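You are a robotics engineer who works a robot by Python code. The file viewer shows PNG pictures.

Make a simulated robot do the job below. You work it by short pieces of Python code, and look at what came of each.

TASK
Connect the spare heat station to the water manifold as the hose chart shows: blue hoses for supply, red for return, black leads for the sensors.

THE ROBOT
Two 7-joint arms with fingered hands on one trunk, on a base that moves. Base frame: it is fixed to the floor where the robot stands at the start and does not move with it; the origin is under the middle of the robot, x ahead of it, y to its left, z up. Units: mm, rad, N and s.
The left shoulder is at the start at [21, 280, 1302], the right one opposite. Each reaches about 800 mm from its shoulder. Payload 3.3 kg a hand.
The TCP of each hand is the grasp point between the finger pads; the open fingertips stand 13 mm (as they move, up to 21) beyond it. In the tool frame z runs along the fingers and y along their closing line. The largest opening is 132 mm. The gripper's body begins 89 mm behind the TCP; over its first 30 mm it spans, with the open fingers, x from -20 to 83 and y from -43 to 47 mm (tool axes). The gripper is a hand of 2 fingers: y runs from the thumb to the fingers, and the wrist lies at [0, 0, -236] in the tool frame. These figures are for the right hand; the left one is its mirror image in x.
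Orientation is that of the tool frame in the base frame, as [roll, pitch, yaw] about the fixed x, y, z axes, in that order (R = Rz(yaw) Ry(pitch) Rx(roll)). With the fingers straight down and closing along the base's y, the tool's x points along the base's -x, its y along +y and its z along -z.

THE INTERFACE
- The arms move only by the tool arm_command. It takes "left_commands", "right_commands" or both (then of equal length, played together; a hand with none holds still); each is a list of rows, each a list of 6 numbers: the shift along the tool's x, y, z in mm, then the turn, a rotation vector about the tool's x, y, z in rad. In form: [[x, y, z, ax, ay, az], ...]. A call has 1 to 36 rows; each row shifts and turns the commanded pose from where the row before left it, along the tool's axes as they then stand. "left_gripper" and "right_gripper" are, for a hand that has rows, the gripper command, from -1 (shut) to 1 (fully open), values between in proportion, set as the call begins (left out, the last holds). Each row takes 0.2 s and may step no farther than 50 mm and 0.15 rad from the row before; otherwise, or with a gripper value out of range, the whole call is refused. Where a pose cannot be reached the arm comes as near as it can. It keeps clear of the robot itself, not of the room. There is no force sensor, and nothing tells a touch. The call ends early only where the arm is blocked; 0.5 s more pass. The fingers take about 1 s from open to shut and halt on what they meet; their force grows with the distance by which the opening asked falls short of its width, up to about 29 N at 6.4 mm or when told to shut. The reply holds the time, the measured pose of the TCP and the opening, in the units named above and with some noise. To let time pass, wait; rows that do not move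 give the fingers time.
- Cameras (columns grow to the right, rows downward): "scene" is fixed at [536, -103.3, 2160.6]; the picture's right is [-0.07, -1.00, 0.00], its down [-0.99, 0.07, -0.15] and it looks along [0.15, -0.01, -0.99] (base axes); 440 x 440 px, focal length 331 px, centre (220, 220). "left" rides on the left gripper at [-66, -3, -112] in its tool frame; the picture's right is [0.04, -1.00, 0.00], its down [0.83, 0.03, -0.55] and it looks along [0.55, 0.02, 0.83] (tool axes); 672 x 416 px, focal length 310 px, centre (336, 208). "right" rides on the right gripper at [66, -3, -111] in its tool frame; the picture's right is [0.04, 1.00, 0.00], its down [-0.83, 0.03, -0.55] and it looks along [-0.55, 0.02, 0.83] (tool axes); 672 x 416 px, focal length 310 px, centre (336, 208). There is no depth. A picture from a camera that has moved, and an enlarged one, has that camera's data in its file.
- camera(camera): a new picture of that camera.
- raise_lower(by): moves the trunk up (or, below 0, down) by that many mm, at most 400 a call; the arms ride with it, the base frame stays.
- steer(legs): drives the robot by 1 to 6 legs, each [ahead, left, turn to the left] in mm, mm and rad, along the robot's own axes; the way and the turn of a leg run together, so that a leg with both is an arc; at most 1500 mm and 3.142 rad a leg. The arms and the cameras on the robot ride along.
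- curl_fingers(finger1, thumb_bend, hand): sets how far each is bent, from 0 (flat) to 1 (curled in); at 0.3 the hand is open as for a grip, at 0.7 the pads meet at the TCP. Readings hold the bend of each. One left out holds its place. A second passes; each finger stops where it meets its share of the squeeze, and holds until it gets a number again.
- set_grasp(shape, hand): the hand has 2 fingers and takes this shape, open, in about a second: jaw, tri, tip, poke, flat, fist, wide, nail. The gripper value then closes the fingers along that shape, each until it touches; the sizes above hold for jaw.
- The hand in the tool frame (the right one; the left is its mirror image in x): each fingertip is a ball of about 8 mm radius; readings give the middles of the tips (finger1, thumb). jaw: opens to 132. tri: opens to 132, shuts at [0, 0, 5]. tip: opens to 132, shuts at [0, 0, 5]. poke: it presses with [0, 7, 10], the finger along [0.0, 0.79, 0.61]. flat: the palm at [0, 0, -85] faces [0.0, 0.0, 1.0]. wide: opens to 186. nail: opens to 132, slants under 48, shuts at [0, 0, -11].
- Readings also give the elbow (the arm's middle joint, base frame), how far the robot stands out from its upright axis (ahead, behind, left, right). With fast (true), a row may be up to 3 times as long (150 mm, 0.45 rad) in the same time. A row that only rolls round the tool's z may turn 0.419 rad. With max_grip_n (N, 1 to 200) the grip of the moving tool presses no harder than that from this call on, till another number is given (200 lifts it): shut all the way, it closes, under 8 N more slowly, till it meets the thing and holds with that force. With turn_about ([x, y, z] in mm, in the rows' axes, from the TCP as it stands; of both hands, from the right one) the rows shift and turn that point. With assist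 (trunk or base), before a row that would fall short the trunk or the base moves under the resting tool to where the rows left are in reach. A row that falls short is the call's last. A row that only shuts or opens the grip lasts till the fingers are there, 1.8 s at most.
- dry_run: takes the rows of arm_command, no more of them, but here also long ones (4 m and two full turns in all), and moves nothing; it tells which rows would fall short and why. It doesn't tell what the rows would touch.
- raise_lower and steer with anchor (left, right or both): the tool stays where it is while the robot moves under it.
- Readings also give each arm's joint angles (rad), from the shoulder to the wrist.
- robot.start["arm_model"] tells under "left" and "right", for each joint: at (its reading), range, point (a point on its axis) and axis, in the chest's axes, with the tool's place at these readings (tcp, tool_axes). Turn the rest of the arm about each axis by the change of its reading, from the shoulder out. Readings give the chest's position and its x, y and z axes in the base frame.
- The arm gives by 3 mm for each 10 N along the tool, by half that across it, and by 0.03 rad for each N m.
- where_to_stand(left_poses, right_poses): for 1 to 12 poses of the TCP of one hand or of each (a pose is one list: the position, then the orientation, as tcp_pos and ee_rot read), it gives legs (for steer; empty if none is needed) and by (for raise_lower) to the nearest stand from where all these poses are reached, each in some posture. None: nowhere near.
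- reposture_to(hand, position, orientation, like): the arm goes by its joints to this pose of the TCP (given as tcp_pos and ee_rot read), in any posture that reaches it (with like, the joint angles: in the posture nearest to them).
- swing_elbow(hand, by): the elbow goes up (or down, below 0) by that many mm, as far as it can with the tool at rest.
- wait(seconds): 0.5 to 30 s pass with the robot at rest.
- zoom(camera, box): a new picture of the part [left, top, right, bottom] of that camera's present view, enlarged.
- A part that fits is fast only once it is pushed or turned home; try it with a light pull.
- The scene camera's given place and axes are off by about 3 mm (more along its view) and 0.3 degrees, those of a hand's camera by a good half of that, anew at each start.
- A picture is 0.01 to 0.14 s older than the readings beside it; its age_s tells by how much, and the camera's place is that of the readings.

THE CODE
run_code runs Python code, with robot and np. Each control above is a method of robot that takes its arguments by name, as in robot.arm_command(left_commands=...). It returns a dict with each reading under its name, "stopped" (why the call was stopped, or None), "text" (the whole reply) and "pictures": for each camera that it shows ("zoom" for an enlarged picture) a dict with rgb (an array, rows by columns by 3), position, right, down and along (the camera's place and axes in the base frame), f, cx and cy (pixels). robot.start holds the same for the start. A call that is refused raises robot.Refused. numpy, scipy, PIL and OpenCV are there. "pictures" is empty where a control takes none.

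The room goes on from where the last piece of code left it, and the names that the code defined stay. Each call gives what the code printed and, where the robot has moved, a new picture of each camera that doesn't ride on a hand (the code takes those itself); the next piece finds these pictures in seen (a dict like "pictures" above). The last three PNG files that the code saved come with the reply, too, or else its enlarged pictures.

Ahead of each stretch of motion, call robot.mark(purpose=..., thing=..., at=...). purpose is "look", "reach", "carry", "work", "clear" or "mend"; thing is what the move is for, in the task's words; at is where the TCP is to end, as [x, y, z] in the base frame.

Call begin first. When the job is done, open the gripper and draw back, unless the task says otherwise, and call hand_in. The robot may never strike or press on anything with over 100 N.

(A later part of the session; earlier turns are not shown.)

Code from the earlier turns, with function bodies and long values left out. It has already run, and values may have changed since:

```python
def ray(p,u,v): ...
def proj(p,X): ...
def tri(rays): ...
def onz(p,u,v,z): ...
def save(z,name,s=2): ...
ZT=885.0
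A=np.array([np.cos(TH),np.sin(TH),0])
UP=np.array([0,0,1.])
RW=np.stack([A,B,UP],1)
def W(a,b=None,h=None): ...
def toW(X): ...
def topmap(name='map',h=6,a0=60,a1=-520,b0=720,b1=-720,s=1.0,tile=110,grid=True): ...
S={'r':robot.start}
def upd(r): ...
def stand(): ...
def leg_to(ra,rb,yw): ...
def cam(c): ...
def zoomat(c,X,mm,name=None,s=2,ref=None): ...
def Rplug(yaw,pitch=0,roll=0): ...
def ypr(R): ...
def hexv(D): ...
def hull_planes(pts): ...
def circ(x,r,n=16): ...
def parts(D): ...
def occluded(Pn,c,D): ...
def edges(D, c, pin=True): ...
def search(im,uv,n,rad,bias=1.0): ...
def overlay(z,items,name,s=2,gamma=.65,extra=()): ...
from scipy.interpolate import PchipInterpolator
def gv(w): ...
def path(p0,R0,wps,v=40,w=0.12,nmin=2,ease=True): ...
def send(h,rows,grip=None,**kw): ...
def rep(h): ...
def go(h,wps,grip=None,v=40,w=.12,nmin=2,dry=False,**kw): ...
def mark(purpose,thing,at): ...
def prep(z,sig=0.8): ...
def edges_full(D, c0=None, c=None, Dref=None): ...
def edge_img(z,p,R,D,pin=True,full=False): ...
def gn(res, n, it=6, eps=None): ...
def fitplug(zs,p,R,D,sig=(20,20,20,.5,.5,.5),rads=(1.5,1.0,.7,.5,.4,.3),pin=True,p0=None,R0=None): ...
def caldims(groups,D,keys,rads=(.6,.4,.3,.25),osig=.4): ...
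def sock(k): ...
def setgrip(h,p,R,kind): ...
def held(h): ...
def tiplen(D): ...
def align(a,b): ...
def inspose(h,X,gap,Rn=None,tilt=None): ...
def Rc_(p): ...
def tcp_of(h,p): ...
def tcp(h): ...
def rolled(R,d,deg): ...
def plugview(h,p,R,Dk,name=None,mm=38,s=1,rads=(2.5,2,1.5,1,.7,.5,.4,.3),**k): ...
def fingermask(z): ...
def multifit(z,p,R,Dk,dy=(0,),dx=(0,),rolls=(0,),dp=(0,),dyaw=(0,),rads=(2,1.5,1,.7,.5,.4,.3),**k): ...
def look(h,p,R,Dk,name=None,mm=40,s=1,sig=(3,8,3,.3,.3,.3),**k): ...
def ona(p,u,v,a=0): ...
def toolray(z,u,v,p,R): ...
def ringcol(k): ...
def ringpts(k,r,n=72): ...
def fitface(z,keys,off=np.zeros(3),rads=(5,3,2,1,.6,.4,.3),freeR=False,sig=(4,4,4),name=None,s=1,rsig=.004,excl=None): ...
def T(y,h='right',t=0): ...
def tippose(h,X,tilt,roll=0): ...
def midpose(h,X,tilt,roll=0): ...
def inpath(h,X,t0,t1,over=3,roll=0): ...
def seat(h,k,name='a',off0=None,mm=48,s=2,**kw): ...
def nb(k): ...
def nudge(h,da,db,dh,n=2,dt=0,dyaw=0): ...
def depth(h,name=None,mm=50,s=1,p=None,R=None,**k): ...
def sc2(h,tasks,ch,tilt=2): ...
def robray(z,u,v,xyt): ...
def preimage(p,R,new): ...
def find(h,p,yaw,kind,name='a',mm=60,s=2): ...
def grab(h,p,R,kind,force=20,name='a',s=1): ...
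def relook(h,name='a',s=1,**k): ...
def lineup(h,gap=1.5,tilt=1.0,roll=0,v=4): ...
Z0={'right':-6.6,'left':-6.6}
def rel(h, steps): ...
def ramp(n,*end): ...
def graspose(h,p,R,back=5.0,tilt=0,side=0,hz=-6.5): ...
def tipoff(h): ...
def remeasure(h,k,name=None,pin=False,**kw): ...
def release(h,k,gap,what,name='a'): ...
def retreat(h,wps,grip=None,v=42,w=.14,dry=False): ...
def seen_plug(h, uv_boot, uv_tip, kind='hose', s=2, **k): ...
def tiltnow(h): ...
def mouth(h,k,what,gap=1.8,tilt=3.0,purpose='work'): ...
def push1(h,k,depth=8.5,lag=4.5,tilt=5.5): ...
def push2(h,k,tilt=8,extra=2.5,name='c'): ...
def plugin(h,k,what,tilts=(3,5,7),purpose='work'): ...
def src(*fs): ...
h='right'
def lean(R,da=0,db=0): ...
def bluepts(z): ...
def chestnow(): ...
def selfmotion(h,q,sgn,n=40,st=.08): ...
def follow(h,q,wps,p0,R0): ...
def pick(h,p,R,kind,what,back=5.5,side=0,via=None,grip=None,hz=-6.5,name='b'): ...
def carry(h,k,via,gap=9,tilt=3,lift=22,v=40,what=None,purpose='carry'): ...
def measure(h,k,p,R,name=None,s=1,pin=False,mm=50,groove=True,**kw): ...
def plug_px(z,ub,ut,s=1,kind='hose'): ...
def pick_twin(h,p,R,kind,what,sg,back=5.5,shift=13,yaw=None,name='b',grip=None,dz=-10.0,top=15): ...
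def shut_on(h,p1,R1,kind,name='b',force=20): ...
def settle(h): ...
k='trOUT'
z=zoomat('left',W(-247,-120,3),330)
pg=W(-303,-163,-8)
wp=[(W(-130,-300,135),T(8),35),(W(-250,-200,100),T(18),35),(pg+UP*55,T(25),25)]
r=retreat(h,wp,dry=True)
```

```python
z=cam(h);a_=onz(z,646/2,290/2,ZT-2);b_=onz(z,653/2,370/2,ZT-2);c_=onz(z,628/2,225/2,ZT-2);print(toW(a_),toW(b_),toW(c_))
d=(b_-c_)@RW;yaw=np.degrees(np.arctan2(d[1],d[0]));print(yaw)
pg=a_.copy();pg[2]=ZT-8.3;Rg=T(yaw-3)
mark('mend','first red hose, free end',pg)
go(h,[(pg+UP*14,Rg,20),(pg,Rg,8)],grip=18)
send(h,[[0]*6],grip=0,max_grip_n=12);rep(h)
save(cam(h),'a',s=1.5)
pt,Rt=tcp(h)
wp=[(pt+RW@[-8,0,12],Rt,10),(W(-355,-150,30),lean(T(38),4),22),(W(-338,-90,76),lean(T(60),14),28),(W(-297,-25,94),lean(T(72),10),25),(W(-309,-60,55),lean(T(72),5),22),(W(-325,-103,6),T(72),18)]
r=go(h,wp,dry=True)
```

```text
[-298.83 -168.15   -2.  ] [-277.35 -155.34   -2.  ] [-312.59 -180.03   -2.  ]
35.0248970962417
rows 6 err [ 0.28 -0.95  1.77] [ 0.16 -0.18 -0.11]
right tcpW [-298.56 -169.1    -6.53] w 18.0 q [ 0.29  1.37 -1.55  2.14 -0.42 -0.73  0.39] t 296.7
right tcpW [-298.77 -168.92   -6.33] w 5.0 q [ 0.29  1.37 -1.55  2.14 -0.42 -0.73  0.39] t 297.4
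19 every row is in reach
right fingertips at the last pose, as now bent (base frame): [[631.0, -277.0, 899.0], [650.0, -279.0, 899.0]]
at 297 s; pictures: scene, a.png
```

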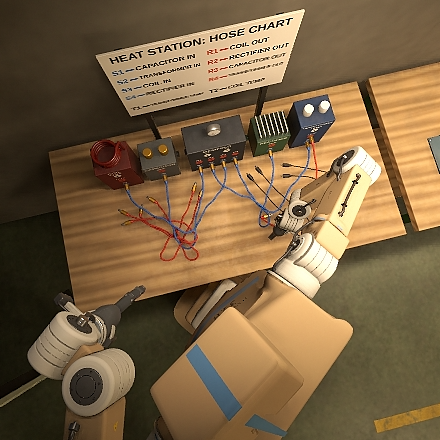

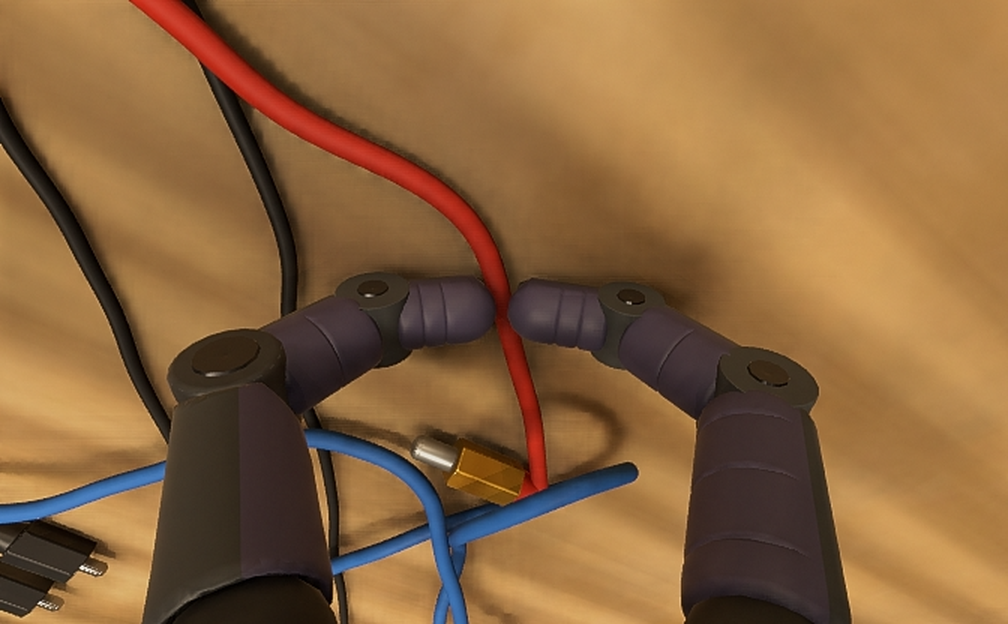

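```python
send(h,[[0]*6],grip=0,max_grip_n=12);print(S['r']['right_grip_width'])
mark('mend','first red hose, free end',wp[-1][0])
go(h,wp[:4]);save(cam(h),'a',s=1.5)
```

```text
0.2
rows 13 err [-2.29 -0.69 -1.96] [-0.24 -0.29 -0.32]
right tcpW [-299.36  -25.58   92.04] w 0.2 q [ 1.05  1.   -1.61  2.34 -1.34 -0.38  0.69] t 301.4
at 302 s; pictures: scene, a.png
```

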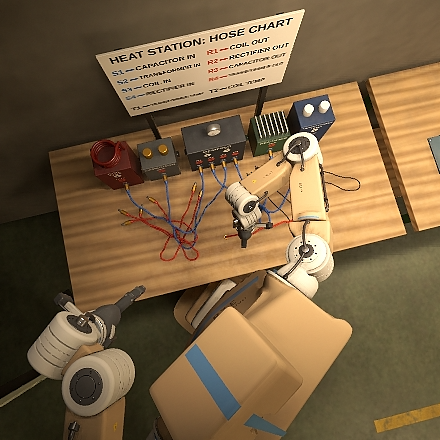

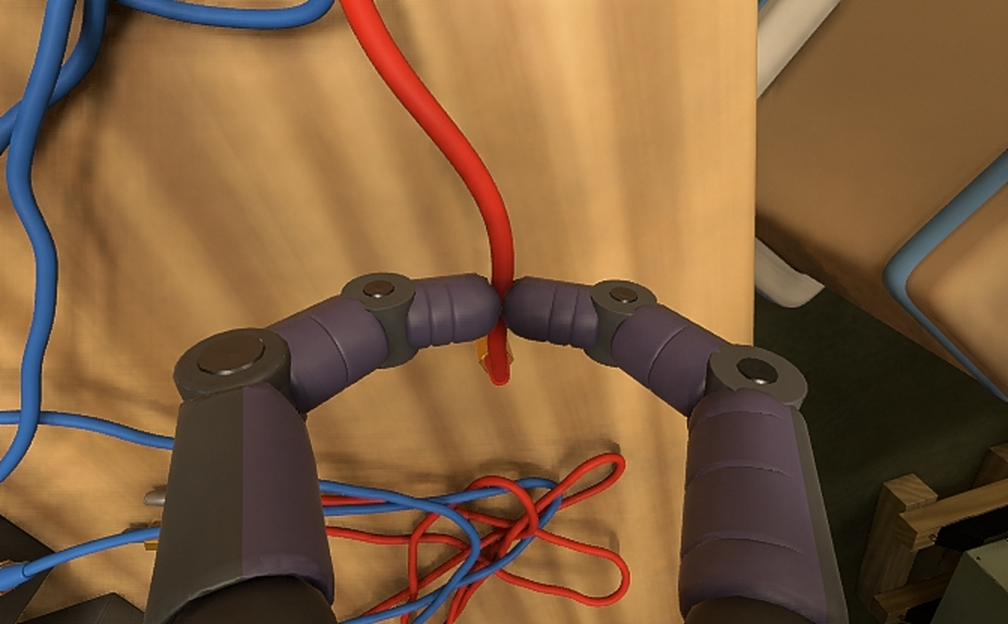

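```python
wp2=[(W(-303,-42,66),lean(T(72),7),18),(W(-314,-75,32),lean(T(72),3),18),(W(-324,-105,2),T(72),14)]
go(h,wp2);save(cam(h),'a',s=2)
```

```text
rows 10 err [1.53 0.98 0.38] [0.26 0.37 0.61]
right tcpW [-322.47 -104.02    2.38] w 0.2 q [ 0.67  1.14 -1.82  2.22 -0.73 -0.87  0.11] t 305.3
at 305 s; pictures: scene, a.png
```

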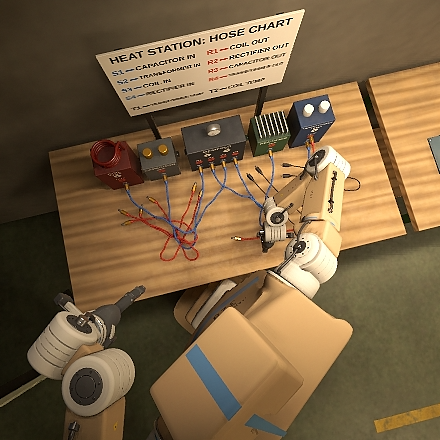

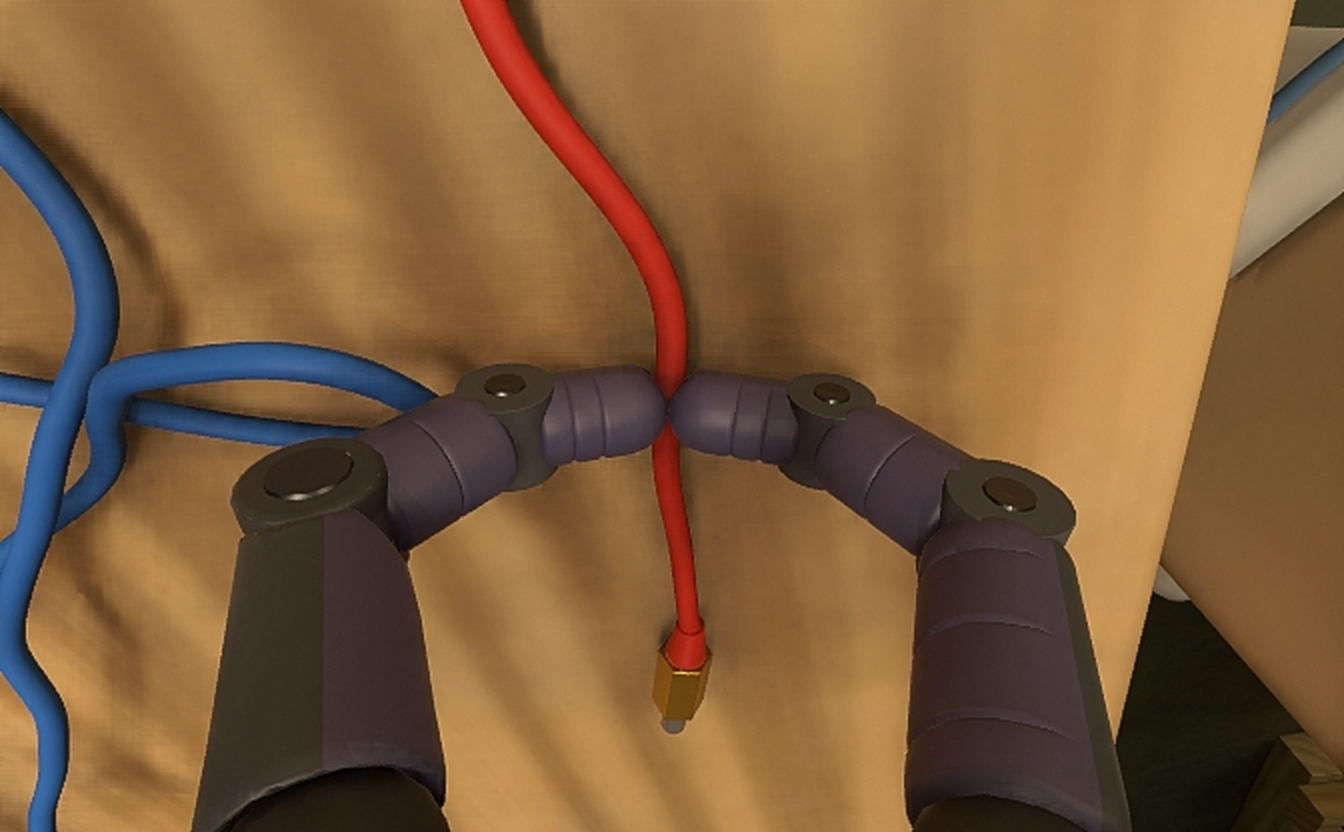

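```python
z=cam(h);p,R=plug_px(z,(690,628),(673,727),2)
pt,Rt=tcp(h);pg,Rg=graspose(h,p,R)
mark('reach','first red hose, second plug',pg)
send(h,[[0]*6],grip=26,max_grip_n=20)
go(h,[(pt+UP*18+Rt@[-15,0,0],Rt,14),(pg+UP*36,Rg,28)])
save(cam(h),'b',s=2)
p,R,q=find(h,p,ypr(R)[0],'hose',name='a',s=1)
```

```text
[-298.34   -4.57    3.5 ] 69.5 len 50.0
rows 7 err [ 0.29 -0.81  0.05] [ 0.02 -0.08 -0.23]
right tcpW [-300.27   -9.89   29.55] w 26.5 q [ 0.95  0.81 -1.77  2.2  -1.26 -0.73  0.78] t 309.2
found [-299.25   -8.31    3.61] [74.45 -2.15  7.41] q 0.21
at 309 s; pictures: scene, b.png, a.png
```

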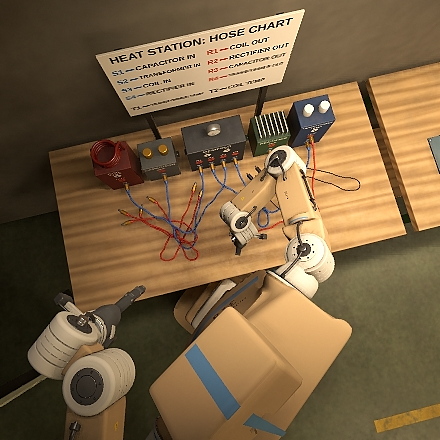

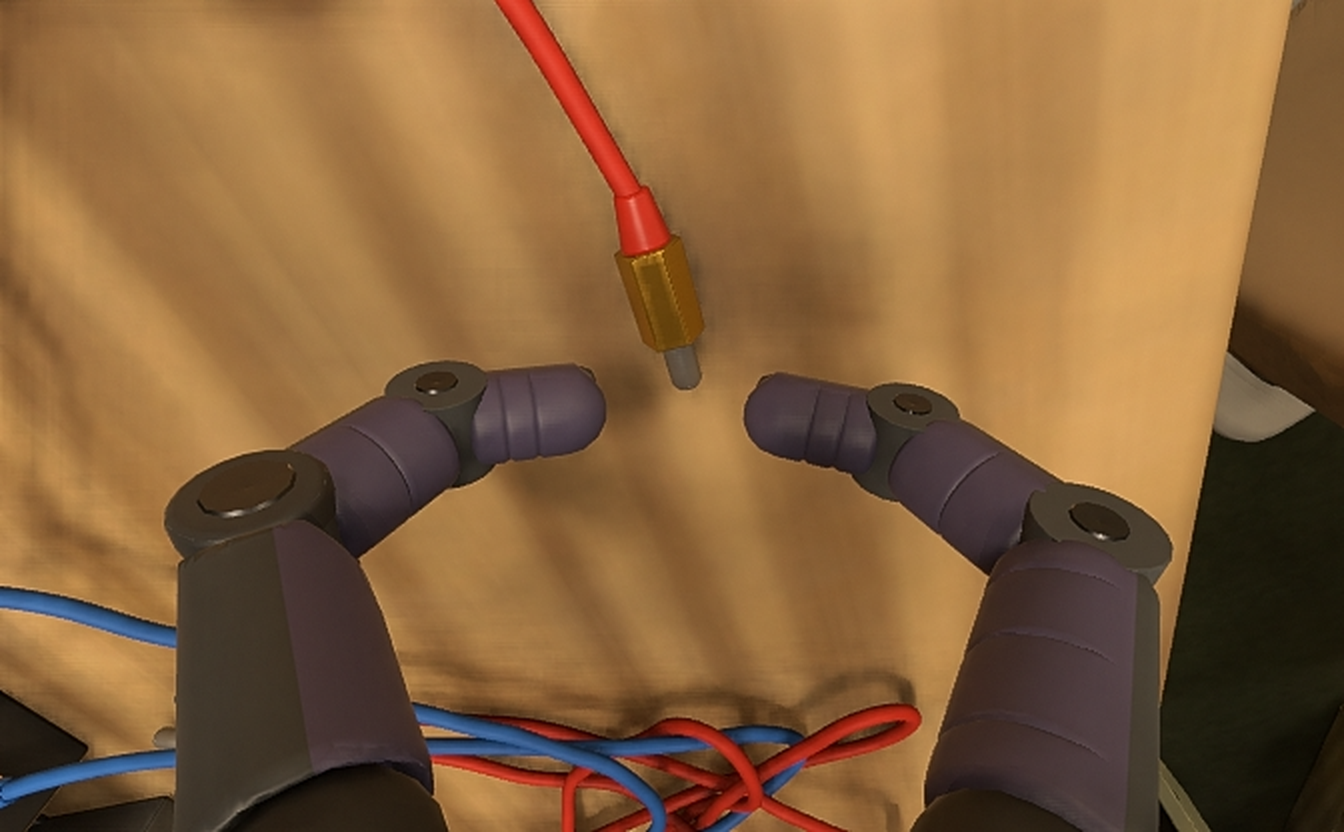

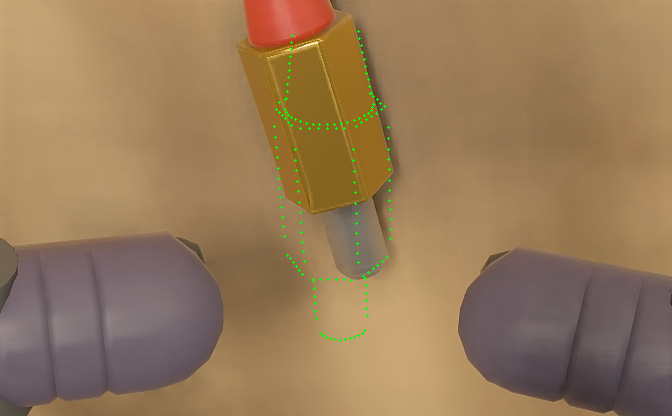

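```python
p,R,q=seen_plug(h,(630,193),(685,385),name=None)
if q>.45:
    res=pick(h,p,R,'hose','first red hose, second plug',hz=toW(p)[2]-10.0)
    if res is not None and res[2]>.45 and S['r']['right_grip_width']>5:
        k='R4'
        res=carry(h,k,[(W(-255,-25,72),T(62,h,1),35),(W(-160,-58,112),T(25,h,2),35)],tilt=2.5,what='first red hose to R4');print(Z0)
        save(cam(h),'c',s=1)
```

```text
found [-300.55  -19.19    2.99] [86.88  0.19  1.98] q 0.66
rows 6 err [-0.3  -0.72  0.98] [-0.28  0.03  0.11]
right tcpW [-301.64  -25.38   -6.02] w 26.5 q [ 0.85  0.85 -1.79  2.08 -1.05 -0.78  0.22] t 310.6
plug [-301.    -18.35    3.48] [86.78  0.6   1.23] q 0.64 in tool [-7.   -0.27 -9.54]
plug [-299.57  -18.57    4.92] [86.97 -1.61 18.12] q 0.55 in tool [ -6.85  -1.84 -10.61]
right tcpW [-301.77  -25.35   -5.66] w 9.7 q [ 0.85  0.85 -1.79  2.08 -1.05 -0.78  0.22] t 312.3
17 every row is in reach
right fingertips at the last pose, as now bent (base frame): [[916.0, -181.0, 978.0], [920.0, -205.0, 977.0]]
rows 17 err [1.06 0.47 2.05] [ 0.17 -0.11 -0.08]
right tcpW [-35.34 -65.89  83.02] w 7.7 q [ 1.21  1.1  -1.59  1.48 -1.19 -0.17  1.02] t 316.2
plug [-29.5  -67.11  92.83] [0.07 2.21 9.36] q 0.62 in tool [-6.29 -1.19 -9.53]
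fingers [[0.0, 11.2, -10.4], [0.0, -13.2, -13.3]]
face R4 off [ 4.76 -0.15 -2.9 ] rot [0.48 0.08 0.2 ] Ro 12.6 n 170 inl 0.98
plug [-29.54 -67.13  92.94] [0.09 1.96 7.04] q 0.59 in tool [-6.25 -1.21 -9.65]
>> tip-hole [-8.33  2.06  1.35] ypr [0.09 1.96 7.04] hexfront [-21.97   2.04   0.89] gap(on axis) 21.17 x in tool -6.52
{'right': -9.269494329950717, 'left': -6.6}
at 316 s; pictures: scene, b.png, a.png, c.png
```

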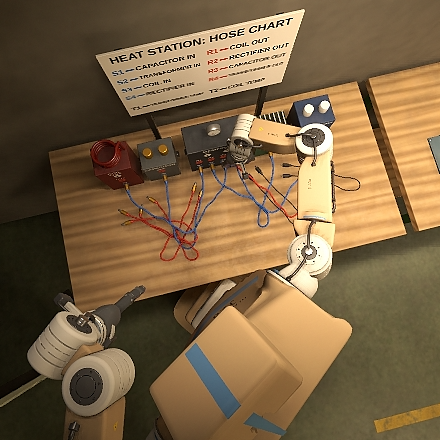

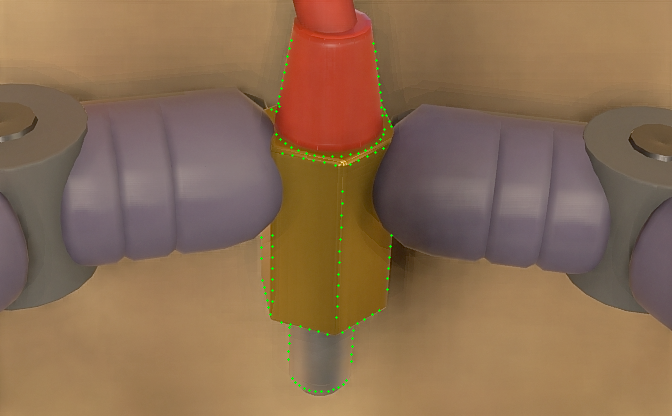

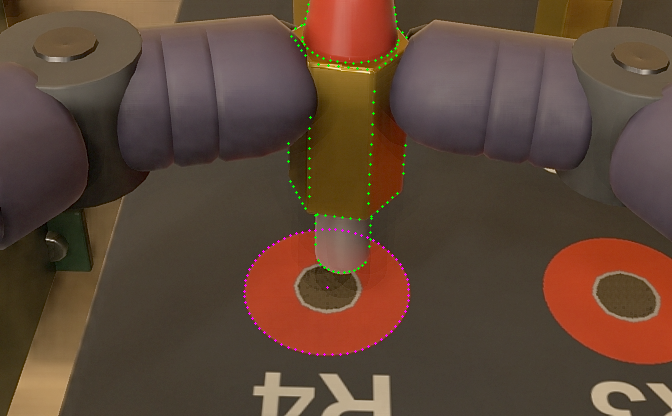

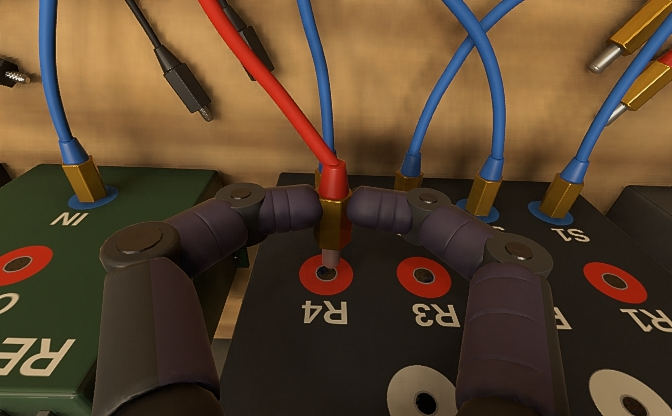

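```python
ok=plugin(h,k,'first red hose into R4',tilts=(2,3.5,4.5));print(ok)
```

```text
face R4 off [ 4.26  0.5  -3.67] rot [0.5  0.12 0.18] Ro 12.6 n 156 inl 0.94
plug [-22.89 -68.05  89.77] [0.09 1.51 7.21] q 0.59 in tool [-6.21 -1.23 -9.74]
>> tip-hole [-1.22  0.49 -1.21] ypr [0.09 1.51 7.21] hexfront [-14.87   0.47  -1.57] gap(on axis) 16.25 x in tool -6.45
tilt 2.0
face R4 off [ 4.15 -0.3  -4.83] rot [0.27 0.23 0.05] Ro 12.6 n 175 inl 0.81
plug [-14.34 -69.44  89.61] [0.78 1.52 1.69] q 0.57 in tool [-5.87 -0.35 -8.23]
>> tip-hole [7.26 0.21 0.04] ypr [0.78 1.52 1.69] hexfront [-6.39  0.02 -0.32] gap(on axis) 6.68 x in tool -5.92
lag 5.7 tilt 3.1
face R4 off [ 5.36  0.27 -2.55] rot [ 0.24  0.22 -0.05] Ro 12.6 n 175 inl 0.89
plug [ -7.47 -68.83  92.18] [0.51 2.46 0.27] q 0.61 in tool [-5.14 -0.19 -7.46]
>> tip-hole [12.96  0.13  0.69] ypr [0.51 2.46 0.27] hexfront [-0.68  0.01  0.11] gap(on axis) 0.59 x in tool -5.24
lag 9.2 tilt 4.3
right tcpW [-12.04 -68.62  84.35] w 5.5 q [ 1.22  1.08 -1.59  1.37 -1.16 -0.15  0.93] t 319.9
True
at 320 s; pictures: scene, a.png, b.png, c.png
```

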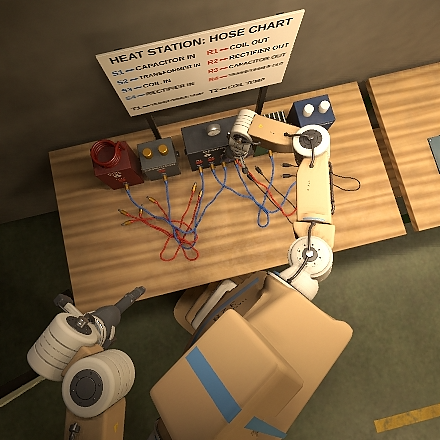

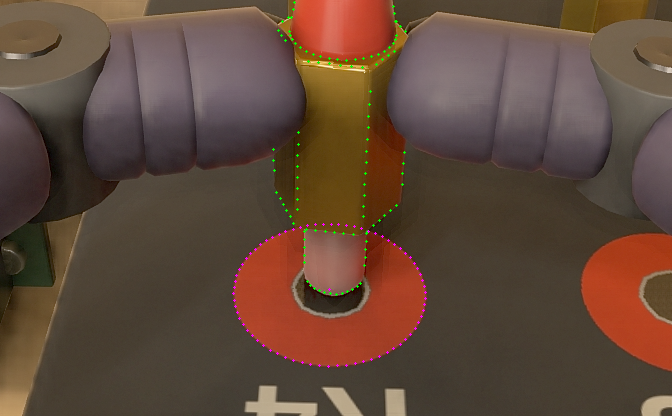

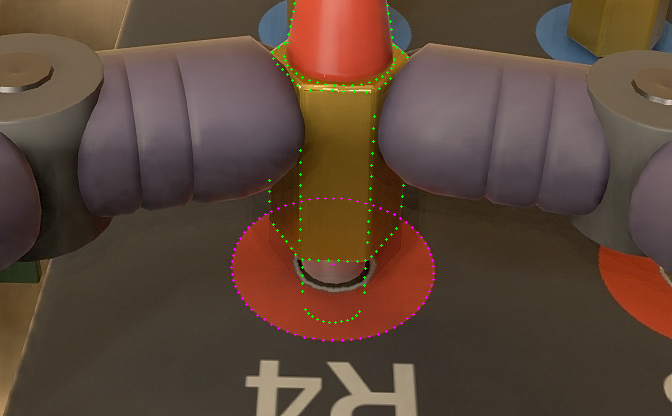

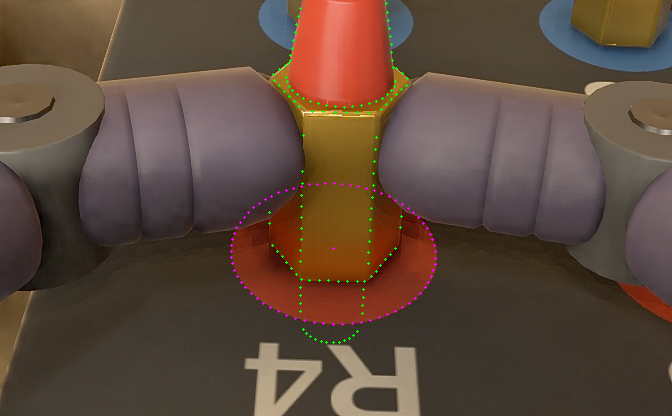

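```python
send(h,rel(h,ramp(2,0.3,0.2,1.6,0,0)))
remeasure(h,k,'b',dx=(0,-1));S['lag']=8.5
release(h,k,22,'first red hose at R4')
```

```text
face R4 off [ 5.02 -1.02 -4.18] rot [ 0.2   0.16 -0.02] Ro 12.6 n 175 inl 0.89
plug [ -7.94 -70.16  91.2 ] [0.65 0.23 0.04] q 0.51 in tool [-4.83 -0.34 -7.67]
>> tip-hole [13.14  0.17 -0.02] ypr [0.65 0.23 0.04] hexfront [-0.51  0.01 -0.08] gap(on axis) 0.58 x in tool -5.2
face R4 off [ 4.04  0.58 -3.01] rot [ 0.3   0.13 -0.02] Ro 12.6 n 203 inl 0.86
plug [ -8.34 -68.25  91.79] [0.45 0.24 1.77] q 0.49 in tool [-5.42 -0.68 -6.96]
>> tip-hole [13.32  0.37 -0.09] ypr [0.45 0.24 1.77] hexfront [-0.33  0.27 -0.15] gap(on axis) 0.47 x in tool -5.42
right tcpW [-13.15 -67.5   84.4 ] w 22.9 q [ 1.22  1.09 -1.59  1.41 -1.16 -0.18  0.96] t 322.4
at 322 s; pictures: scene, b.png, a.png
```

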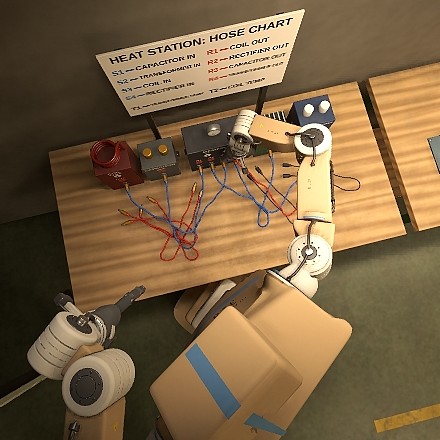

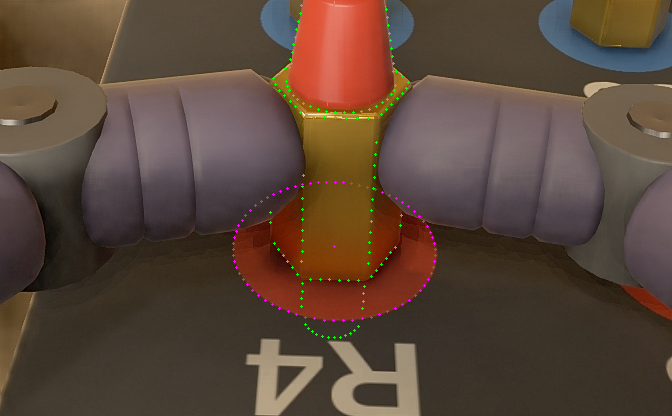

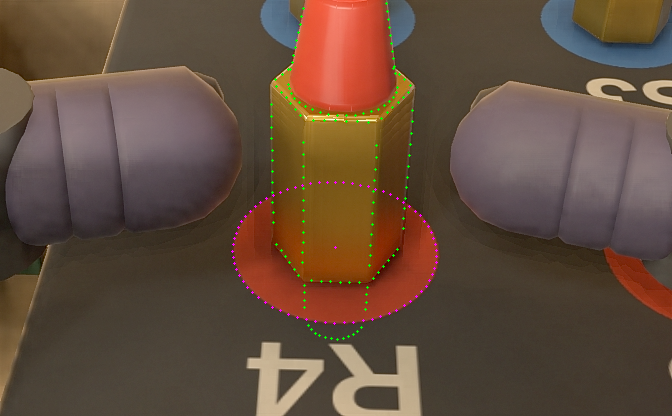

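```python
zs=zoomat('scene',W(-100,90,10),150,'a',s=2)
zr=zoomat('right',W(-75,90,10),120,'b',s=1.5)
```

```text
at 322 s; pictures: a.png, b.png
```

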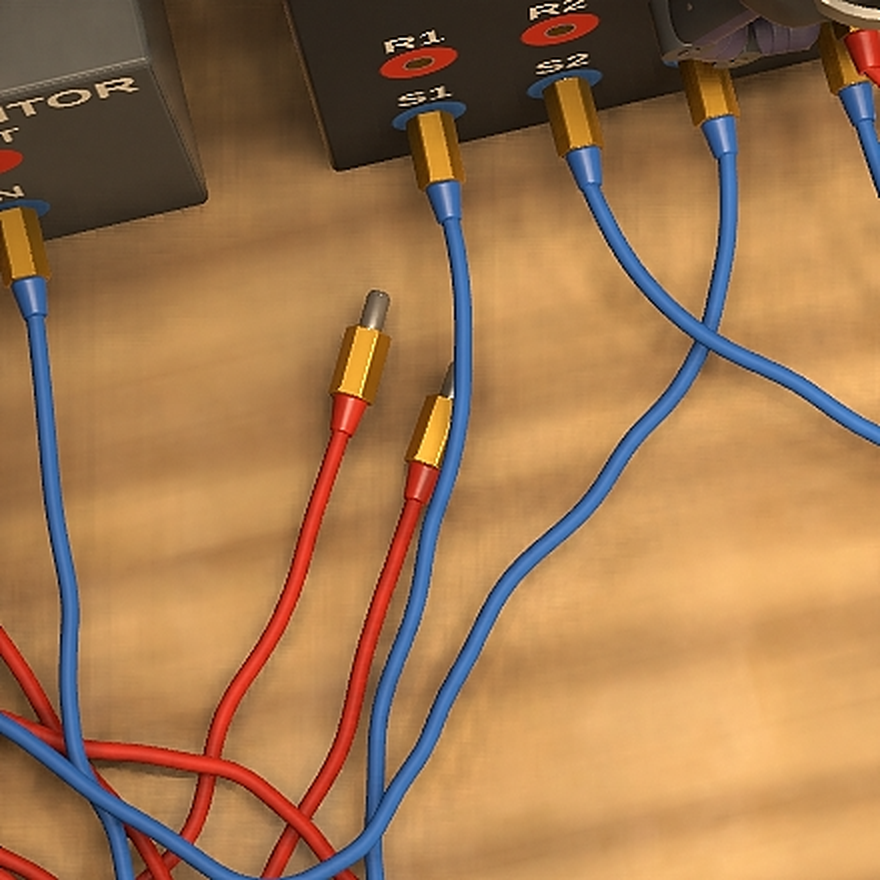

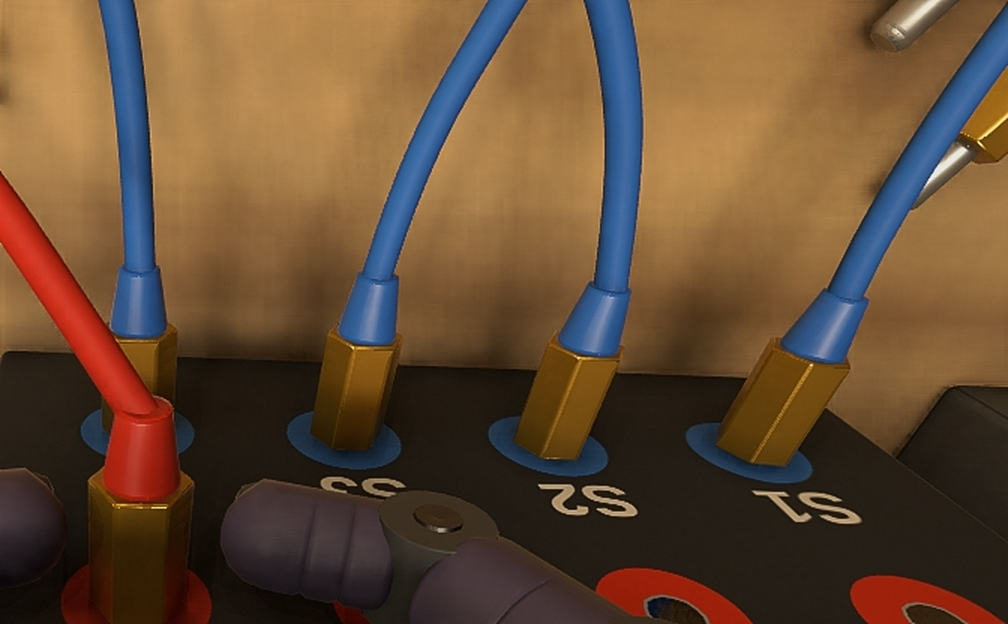

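```python
C1=plug_px(zs,(342,432),(378,294),2);C2=plug_px(zs,(416,500),(452,364),2)
L2=(-615,320,38);R2=(-615,95,38)
tgt=W(-112,128,95);pi,Ri=preimage(tgt,T(-24),L2);print(toW(pi),stand())
wp=[(W(-75,-80,128),T(-8,h,2),25),(pi+UP*22,Ri,25)]
r=retreat(h,wp,dry=True)
if 'every row' in r['text']:
    mark('reach','second red hose',W(-112,128,-8))
    retreat(h,wp)
    r=upd(robot.steer(legs=[leg_to(*L2)]));print(stand());rep(h)
    save(cam(h),'a',s=2)
```

```text
[-67.24 109.39   3.5 ] -27.5 len 48.9
[-96.25  90.73   3.5 ] -27.9 len 48.1
[-112.08 -105.96   95.  ] (np.float64(-615.1251618388834), np.float64(85.92069176099265), np.float64(38.013863231962986))
8 every row is in reach
right fingertips at the last pose, as now bent (base frame): [[854.0, -225.0, 1012.0], [845.0, -263.0, 1013.0]]
rows 8 err [-0.51  0.39  0.13] [-0.24 -0.3  -0.07]
right tcpW [-112.59 -105.57  117.13] w 23.2 q [ 1.17  1.35 -1.51  1.93 -1.29 -0.21  1.64] t 324.5
(np.float64(-610.3216065044392), np.float64(326.2375156750685), np.float64(38.07115901147606))
right tcpW [-112.46  129.58  117.5 ] w 23.2 q [ 1.17  1.35 -1.51  1.93 -1.29 -0.2   1.64] t 326.9
at 327 s; pictures: scene, a.png
```

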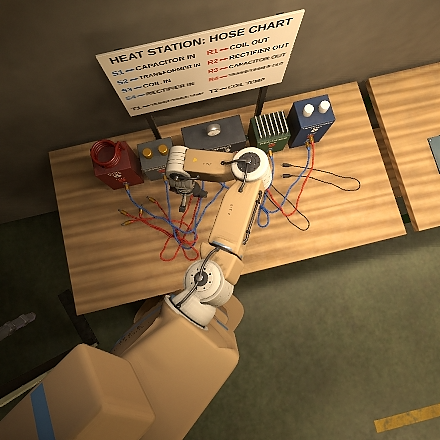

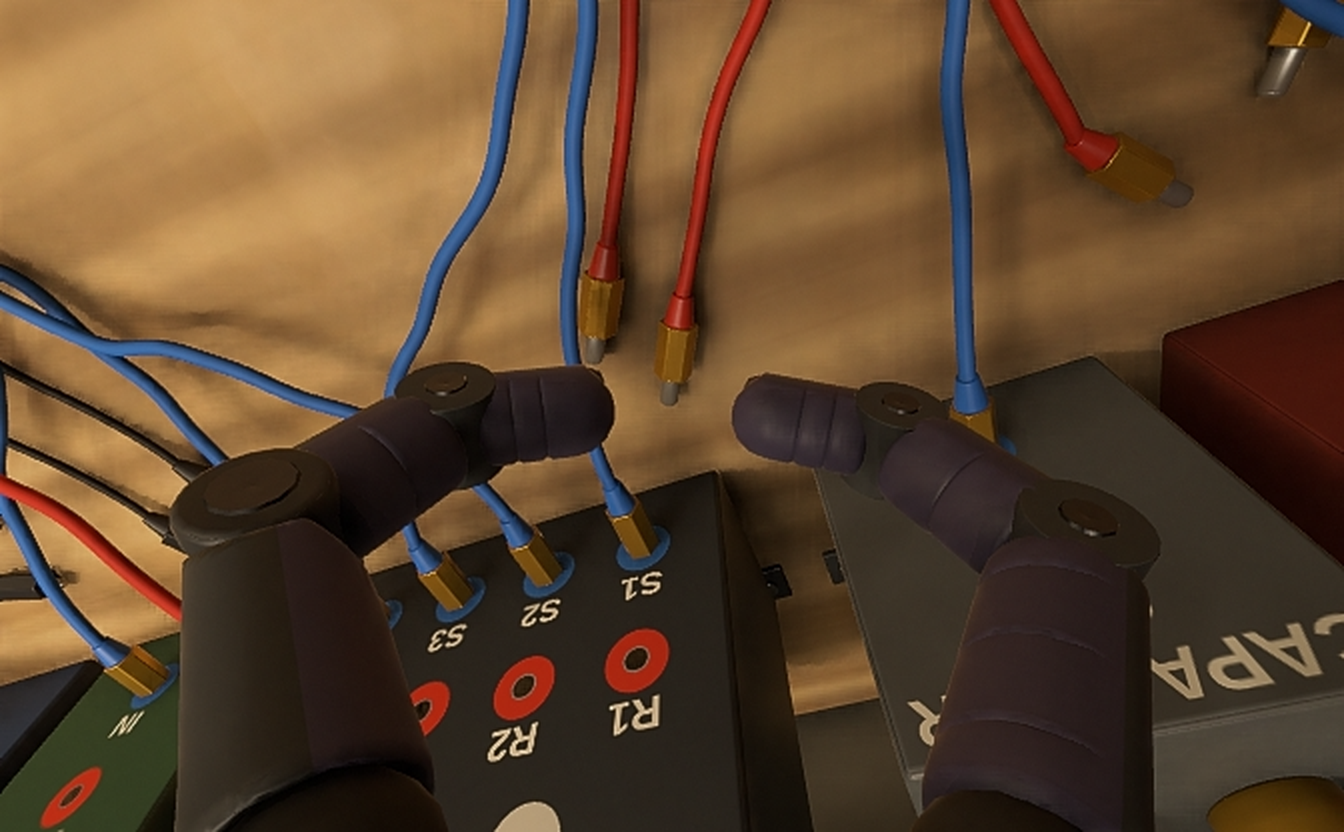

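```python
z=cam(h)
def tri_curve(z1,pts1,s1,z2,pts2,s2):
    P=np.array(pts2,float)/s2;t=np.r_[0,np.cumsum(np.linalg.norm(np.diff(P,axis=0),axis=1))];f=PchipInterpolator(t,P);Q=f(np.linspace(0,t[-1],400));out=[]
    for u,v in pts1:
        r1=ray(z1,u/s1,v/s1);best=None
        for qq in Q:
            r2=ray(z2,*qq);X,e=tri([(r1[0],r1[1]/np.linalg.norm(r1[1])),(r2[0],r2[1]/np.linalg.norm(r2[1]))]);ee=np.linalg.norm(np.cross(X-r1[0],r1[1]))
            if -15<toW(X)[2]<120 and (best is None or ee<best[0]): best=(ee,X)
        if best: print((u,v),toW(best[1]),round(best[0],2));out.append(best[1])
    return out
bl=tri_curve(z,[(612,480),(570,340),(569,290),(575,230),(574,170),(580,100),(588,10)],2,zs,[(451,222),(459,260),(463,320),(461,400),(452,465),(434,520),(420,595),(385,680),(377,740),(374,800)],2)
for uv in[(686,285),(692,235),(700,180),(712,120),(735,65)]: print('C1 hose',toW(onz(z,uv[0]/2,uv[1]/2,ZT+0)))
for uv in[(608,240),(614,200),(622,150),(628,90),(630,20)]: print('C2 hose',toW(onz(z,uv[0]/2,uv[1]/2,ZT+0)))
C1=find(h,C1[0],-27,'hose',name=None);C2=find(h,C2[0],-27,'hose',name=None)
```

```text
(612, 480) [-33.49  69.6   33.24] 1.81
(570, 340) [-89.8   78.8   19.34] 0.07
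(569, 290) [-105.01   84.95   11.05] 0.07
(575, 230) [-123.6    96.21    7.51] 0.08
(574, 170) [-141.43  104.36    4.11] 0.05
(580, 100) [-160.08  115.99    4.49] 0.12
(588, 10) [-181.41  129.02    1.57] 0.1
C1 hose [-86.56 124.71   0.  ]
C1 hose [-104.03  133.82    0.  ]
C1 hose [-121.33  143.4     0.  ]
C1 hose [-138.01  153.88    0.  ]
C1 hose [-150.49  166.21    0.  ]
C2 hose [-113.89  104.01    0.  ]
C2 hose [-126.32  112.2     0.  ]
C2 hose [-140.62  121.83    0.  ]
C2 hose [-156.71  131.27    0.  ]
C2 hose [-174.2   139.75    0.  ]
found [-63.8  111.34   4.02] [-28.36   0.4    3.42] q 0.54
found [-92.86  91.22   3.19] [-32.18   0.97  -0.67] q 0.6
at 327 s; pictures: 1814_zoom.png, 1816_zoom.png
```

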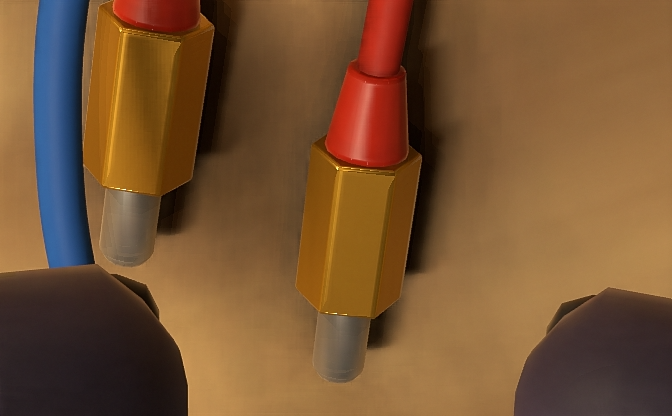

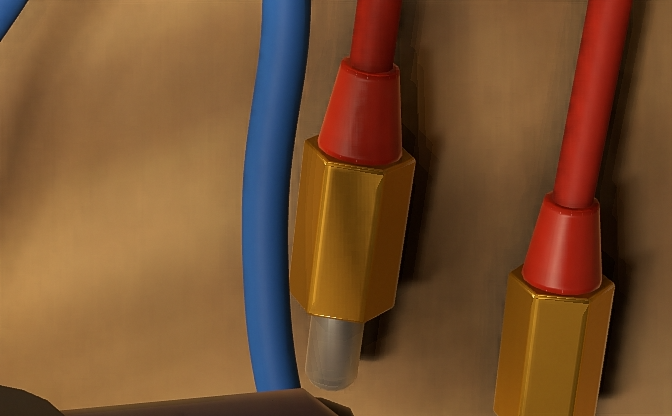

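```python
pg=W(-104,133.8,-8.5);Rg=T(-28)
mark('reach','second red hose',pg)
go(h,[(pg+UP*45,Rg,35),(pg+UP*16,Rg,18)],grip=16)
z=cam(h);save(z,'a',s=2);pt,Rt=tcp(h)
im=z['rgb'].astype(float);m=(im[...,0]>im[...,1]*2.2)&(im[...,0]>70)
uv=proj(z,W(-104,133.8,-1));v=int(uv[1]);us=np.nonzero(m[v])[0];us=us[np.abs(us-uv[0])<25];X=onz(z,us.mean()+.5,v+.5,ZT-1);print(toW(X),len(us))
```

```text
rows 6 err [ 0.76 -0.59 -2.12] [-0.09 -0.14  0.3 ]
right tcpW [-103.24  133.21    5.38] w 14.6 q [ 0.92  1.16 -1.58  1.58 -0.95 -0.26  1.49] t 328.5
[-104.22  133.76   -1.  ] 9
at 328 s; pictures: scene, a.png
```

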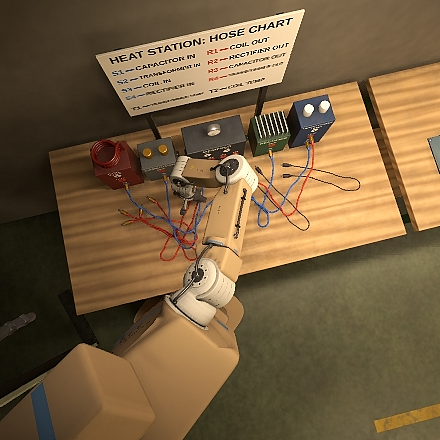

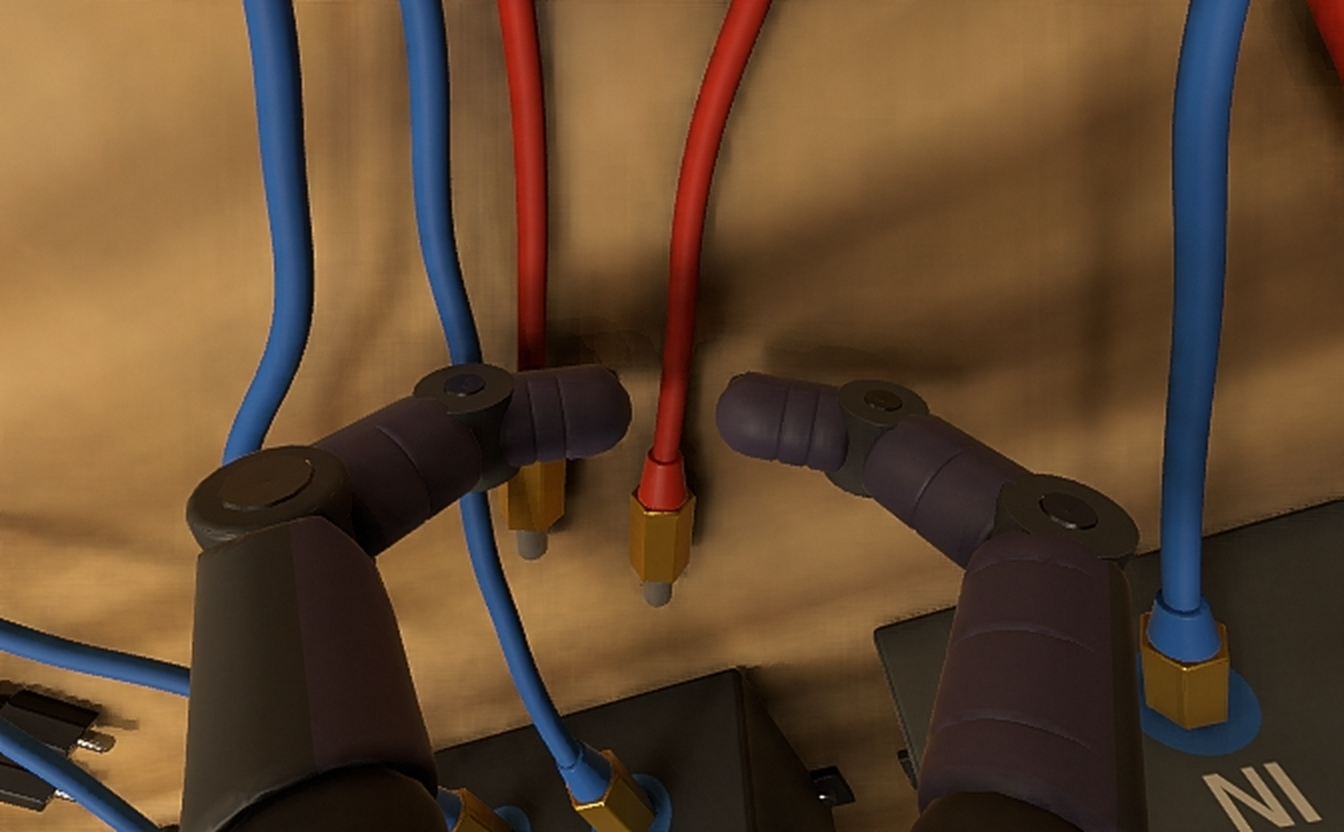

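```python
pg=W(-103.2,135.6,-7.2)
go(h,[(pg,Rg,7)])
send(h,[[0]*6]*3,grip=0,max_grip_n=12);rep(h);print(S['r']['right_fingertips'])
pt,Rt=tcp(h);save(zoomat(h,pt,110),'a',s=1.5)
```

```text
rows 4 err [-1.18  0.35  2.49] [-0.07  0.04 -0.21]
right tcpW [-104.38  135.95   -4.71] w 14.6 q [ 0.9   1.13 -1.59  1.54 -0.92 -0.26  1.49] t 329.4
right tcpW [-104.53  136.26   -4.32] w 0.0 q [ 0.9   1.13 -1.59  1.54 -0.93 -0.26  1.49] t 331.0
[[-0.6, 6.8, -9.9], [-0.6, -9.5, -9.8]]
at 331 s; pictures: scene, a.png
```

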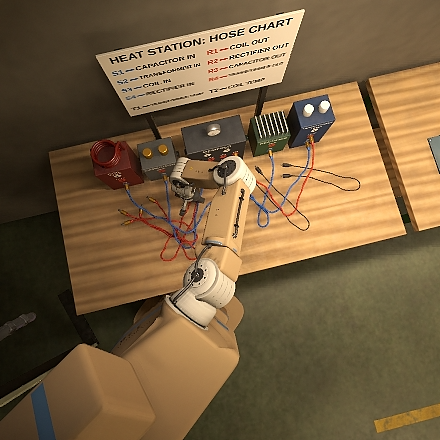

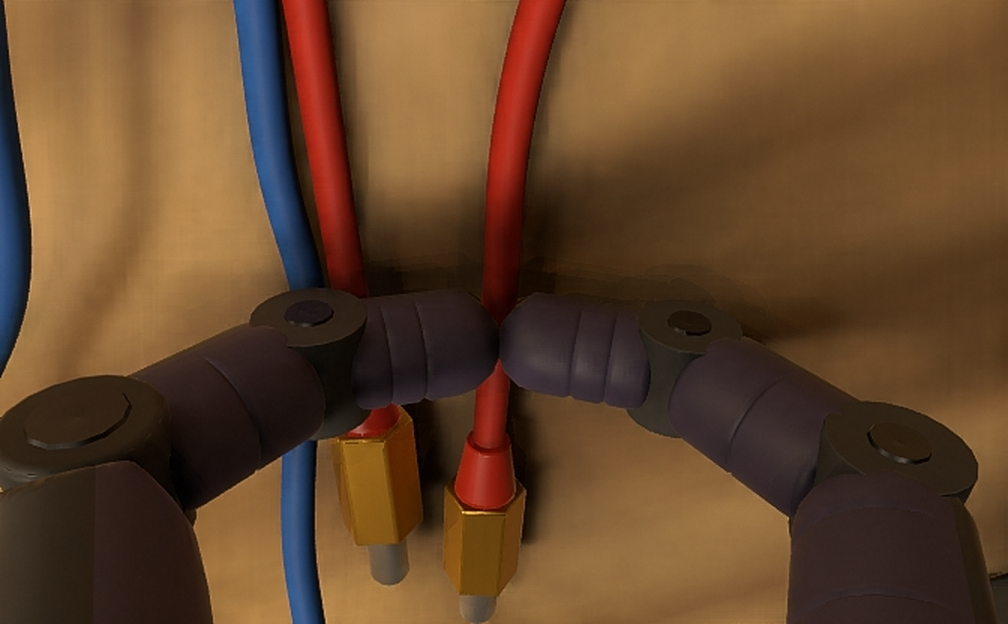

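```python
pt,Rt=tcp(h)
mark('carry','second red hose, clear of its twin plug',W(-119,162,-2))
go(h,[(pt+RW@[2,2,15],Rt,9),(W(-74,152,50),T(-16),18)])
save(cam(h),'a',s=1.5)
```

```text
rows 7 err [ 1.01 -0.85 -1.72] [ 0.11  0.26 -0.04]
right tcpW [-74.82 152.2   48.99] w 0.0 q [ 1.06  1.15 -1.54  1.55 -1.12 -0.19  1.3 ] t 332.9
at 334 s; pictures: scene, a.png
```

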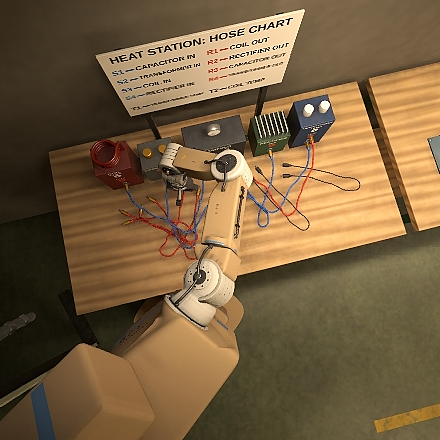

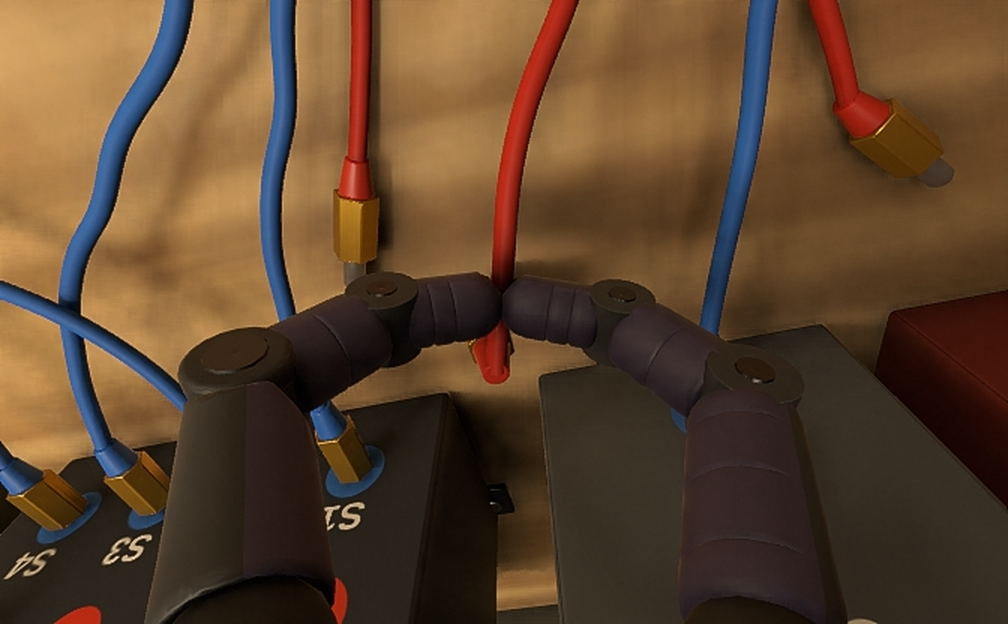

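```python
z=cam(h);C2=plug_px(z,(356,160),(355,290),1.5)
go(h,[(W(-76,158,38),T(-14),14),(W(-92,163,20),T(-12),14),(W(-118,167,-2),T(-10),12)])
save(cam(h),'a',s=2)
```

```text
[-86.14  99.37   3.5 ] -24.2 len 51.2
rows 8 err [ 2.66 -1.12 -0.95] [0.01 0.04 0.2 ]
right tcpW [-115.34  165.88   -2.95] w 0.0 q [ 0.97  1.07 -1.66  1.59 -0.95 -0.28  1.28] t 340.9
at 341 s; pictures: scene, a.png
```

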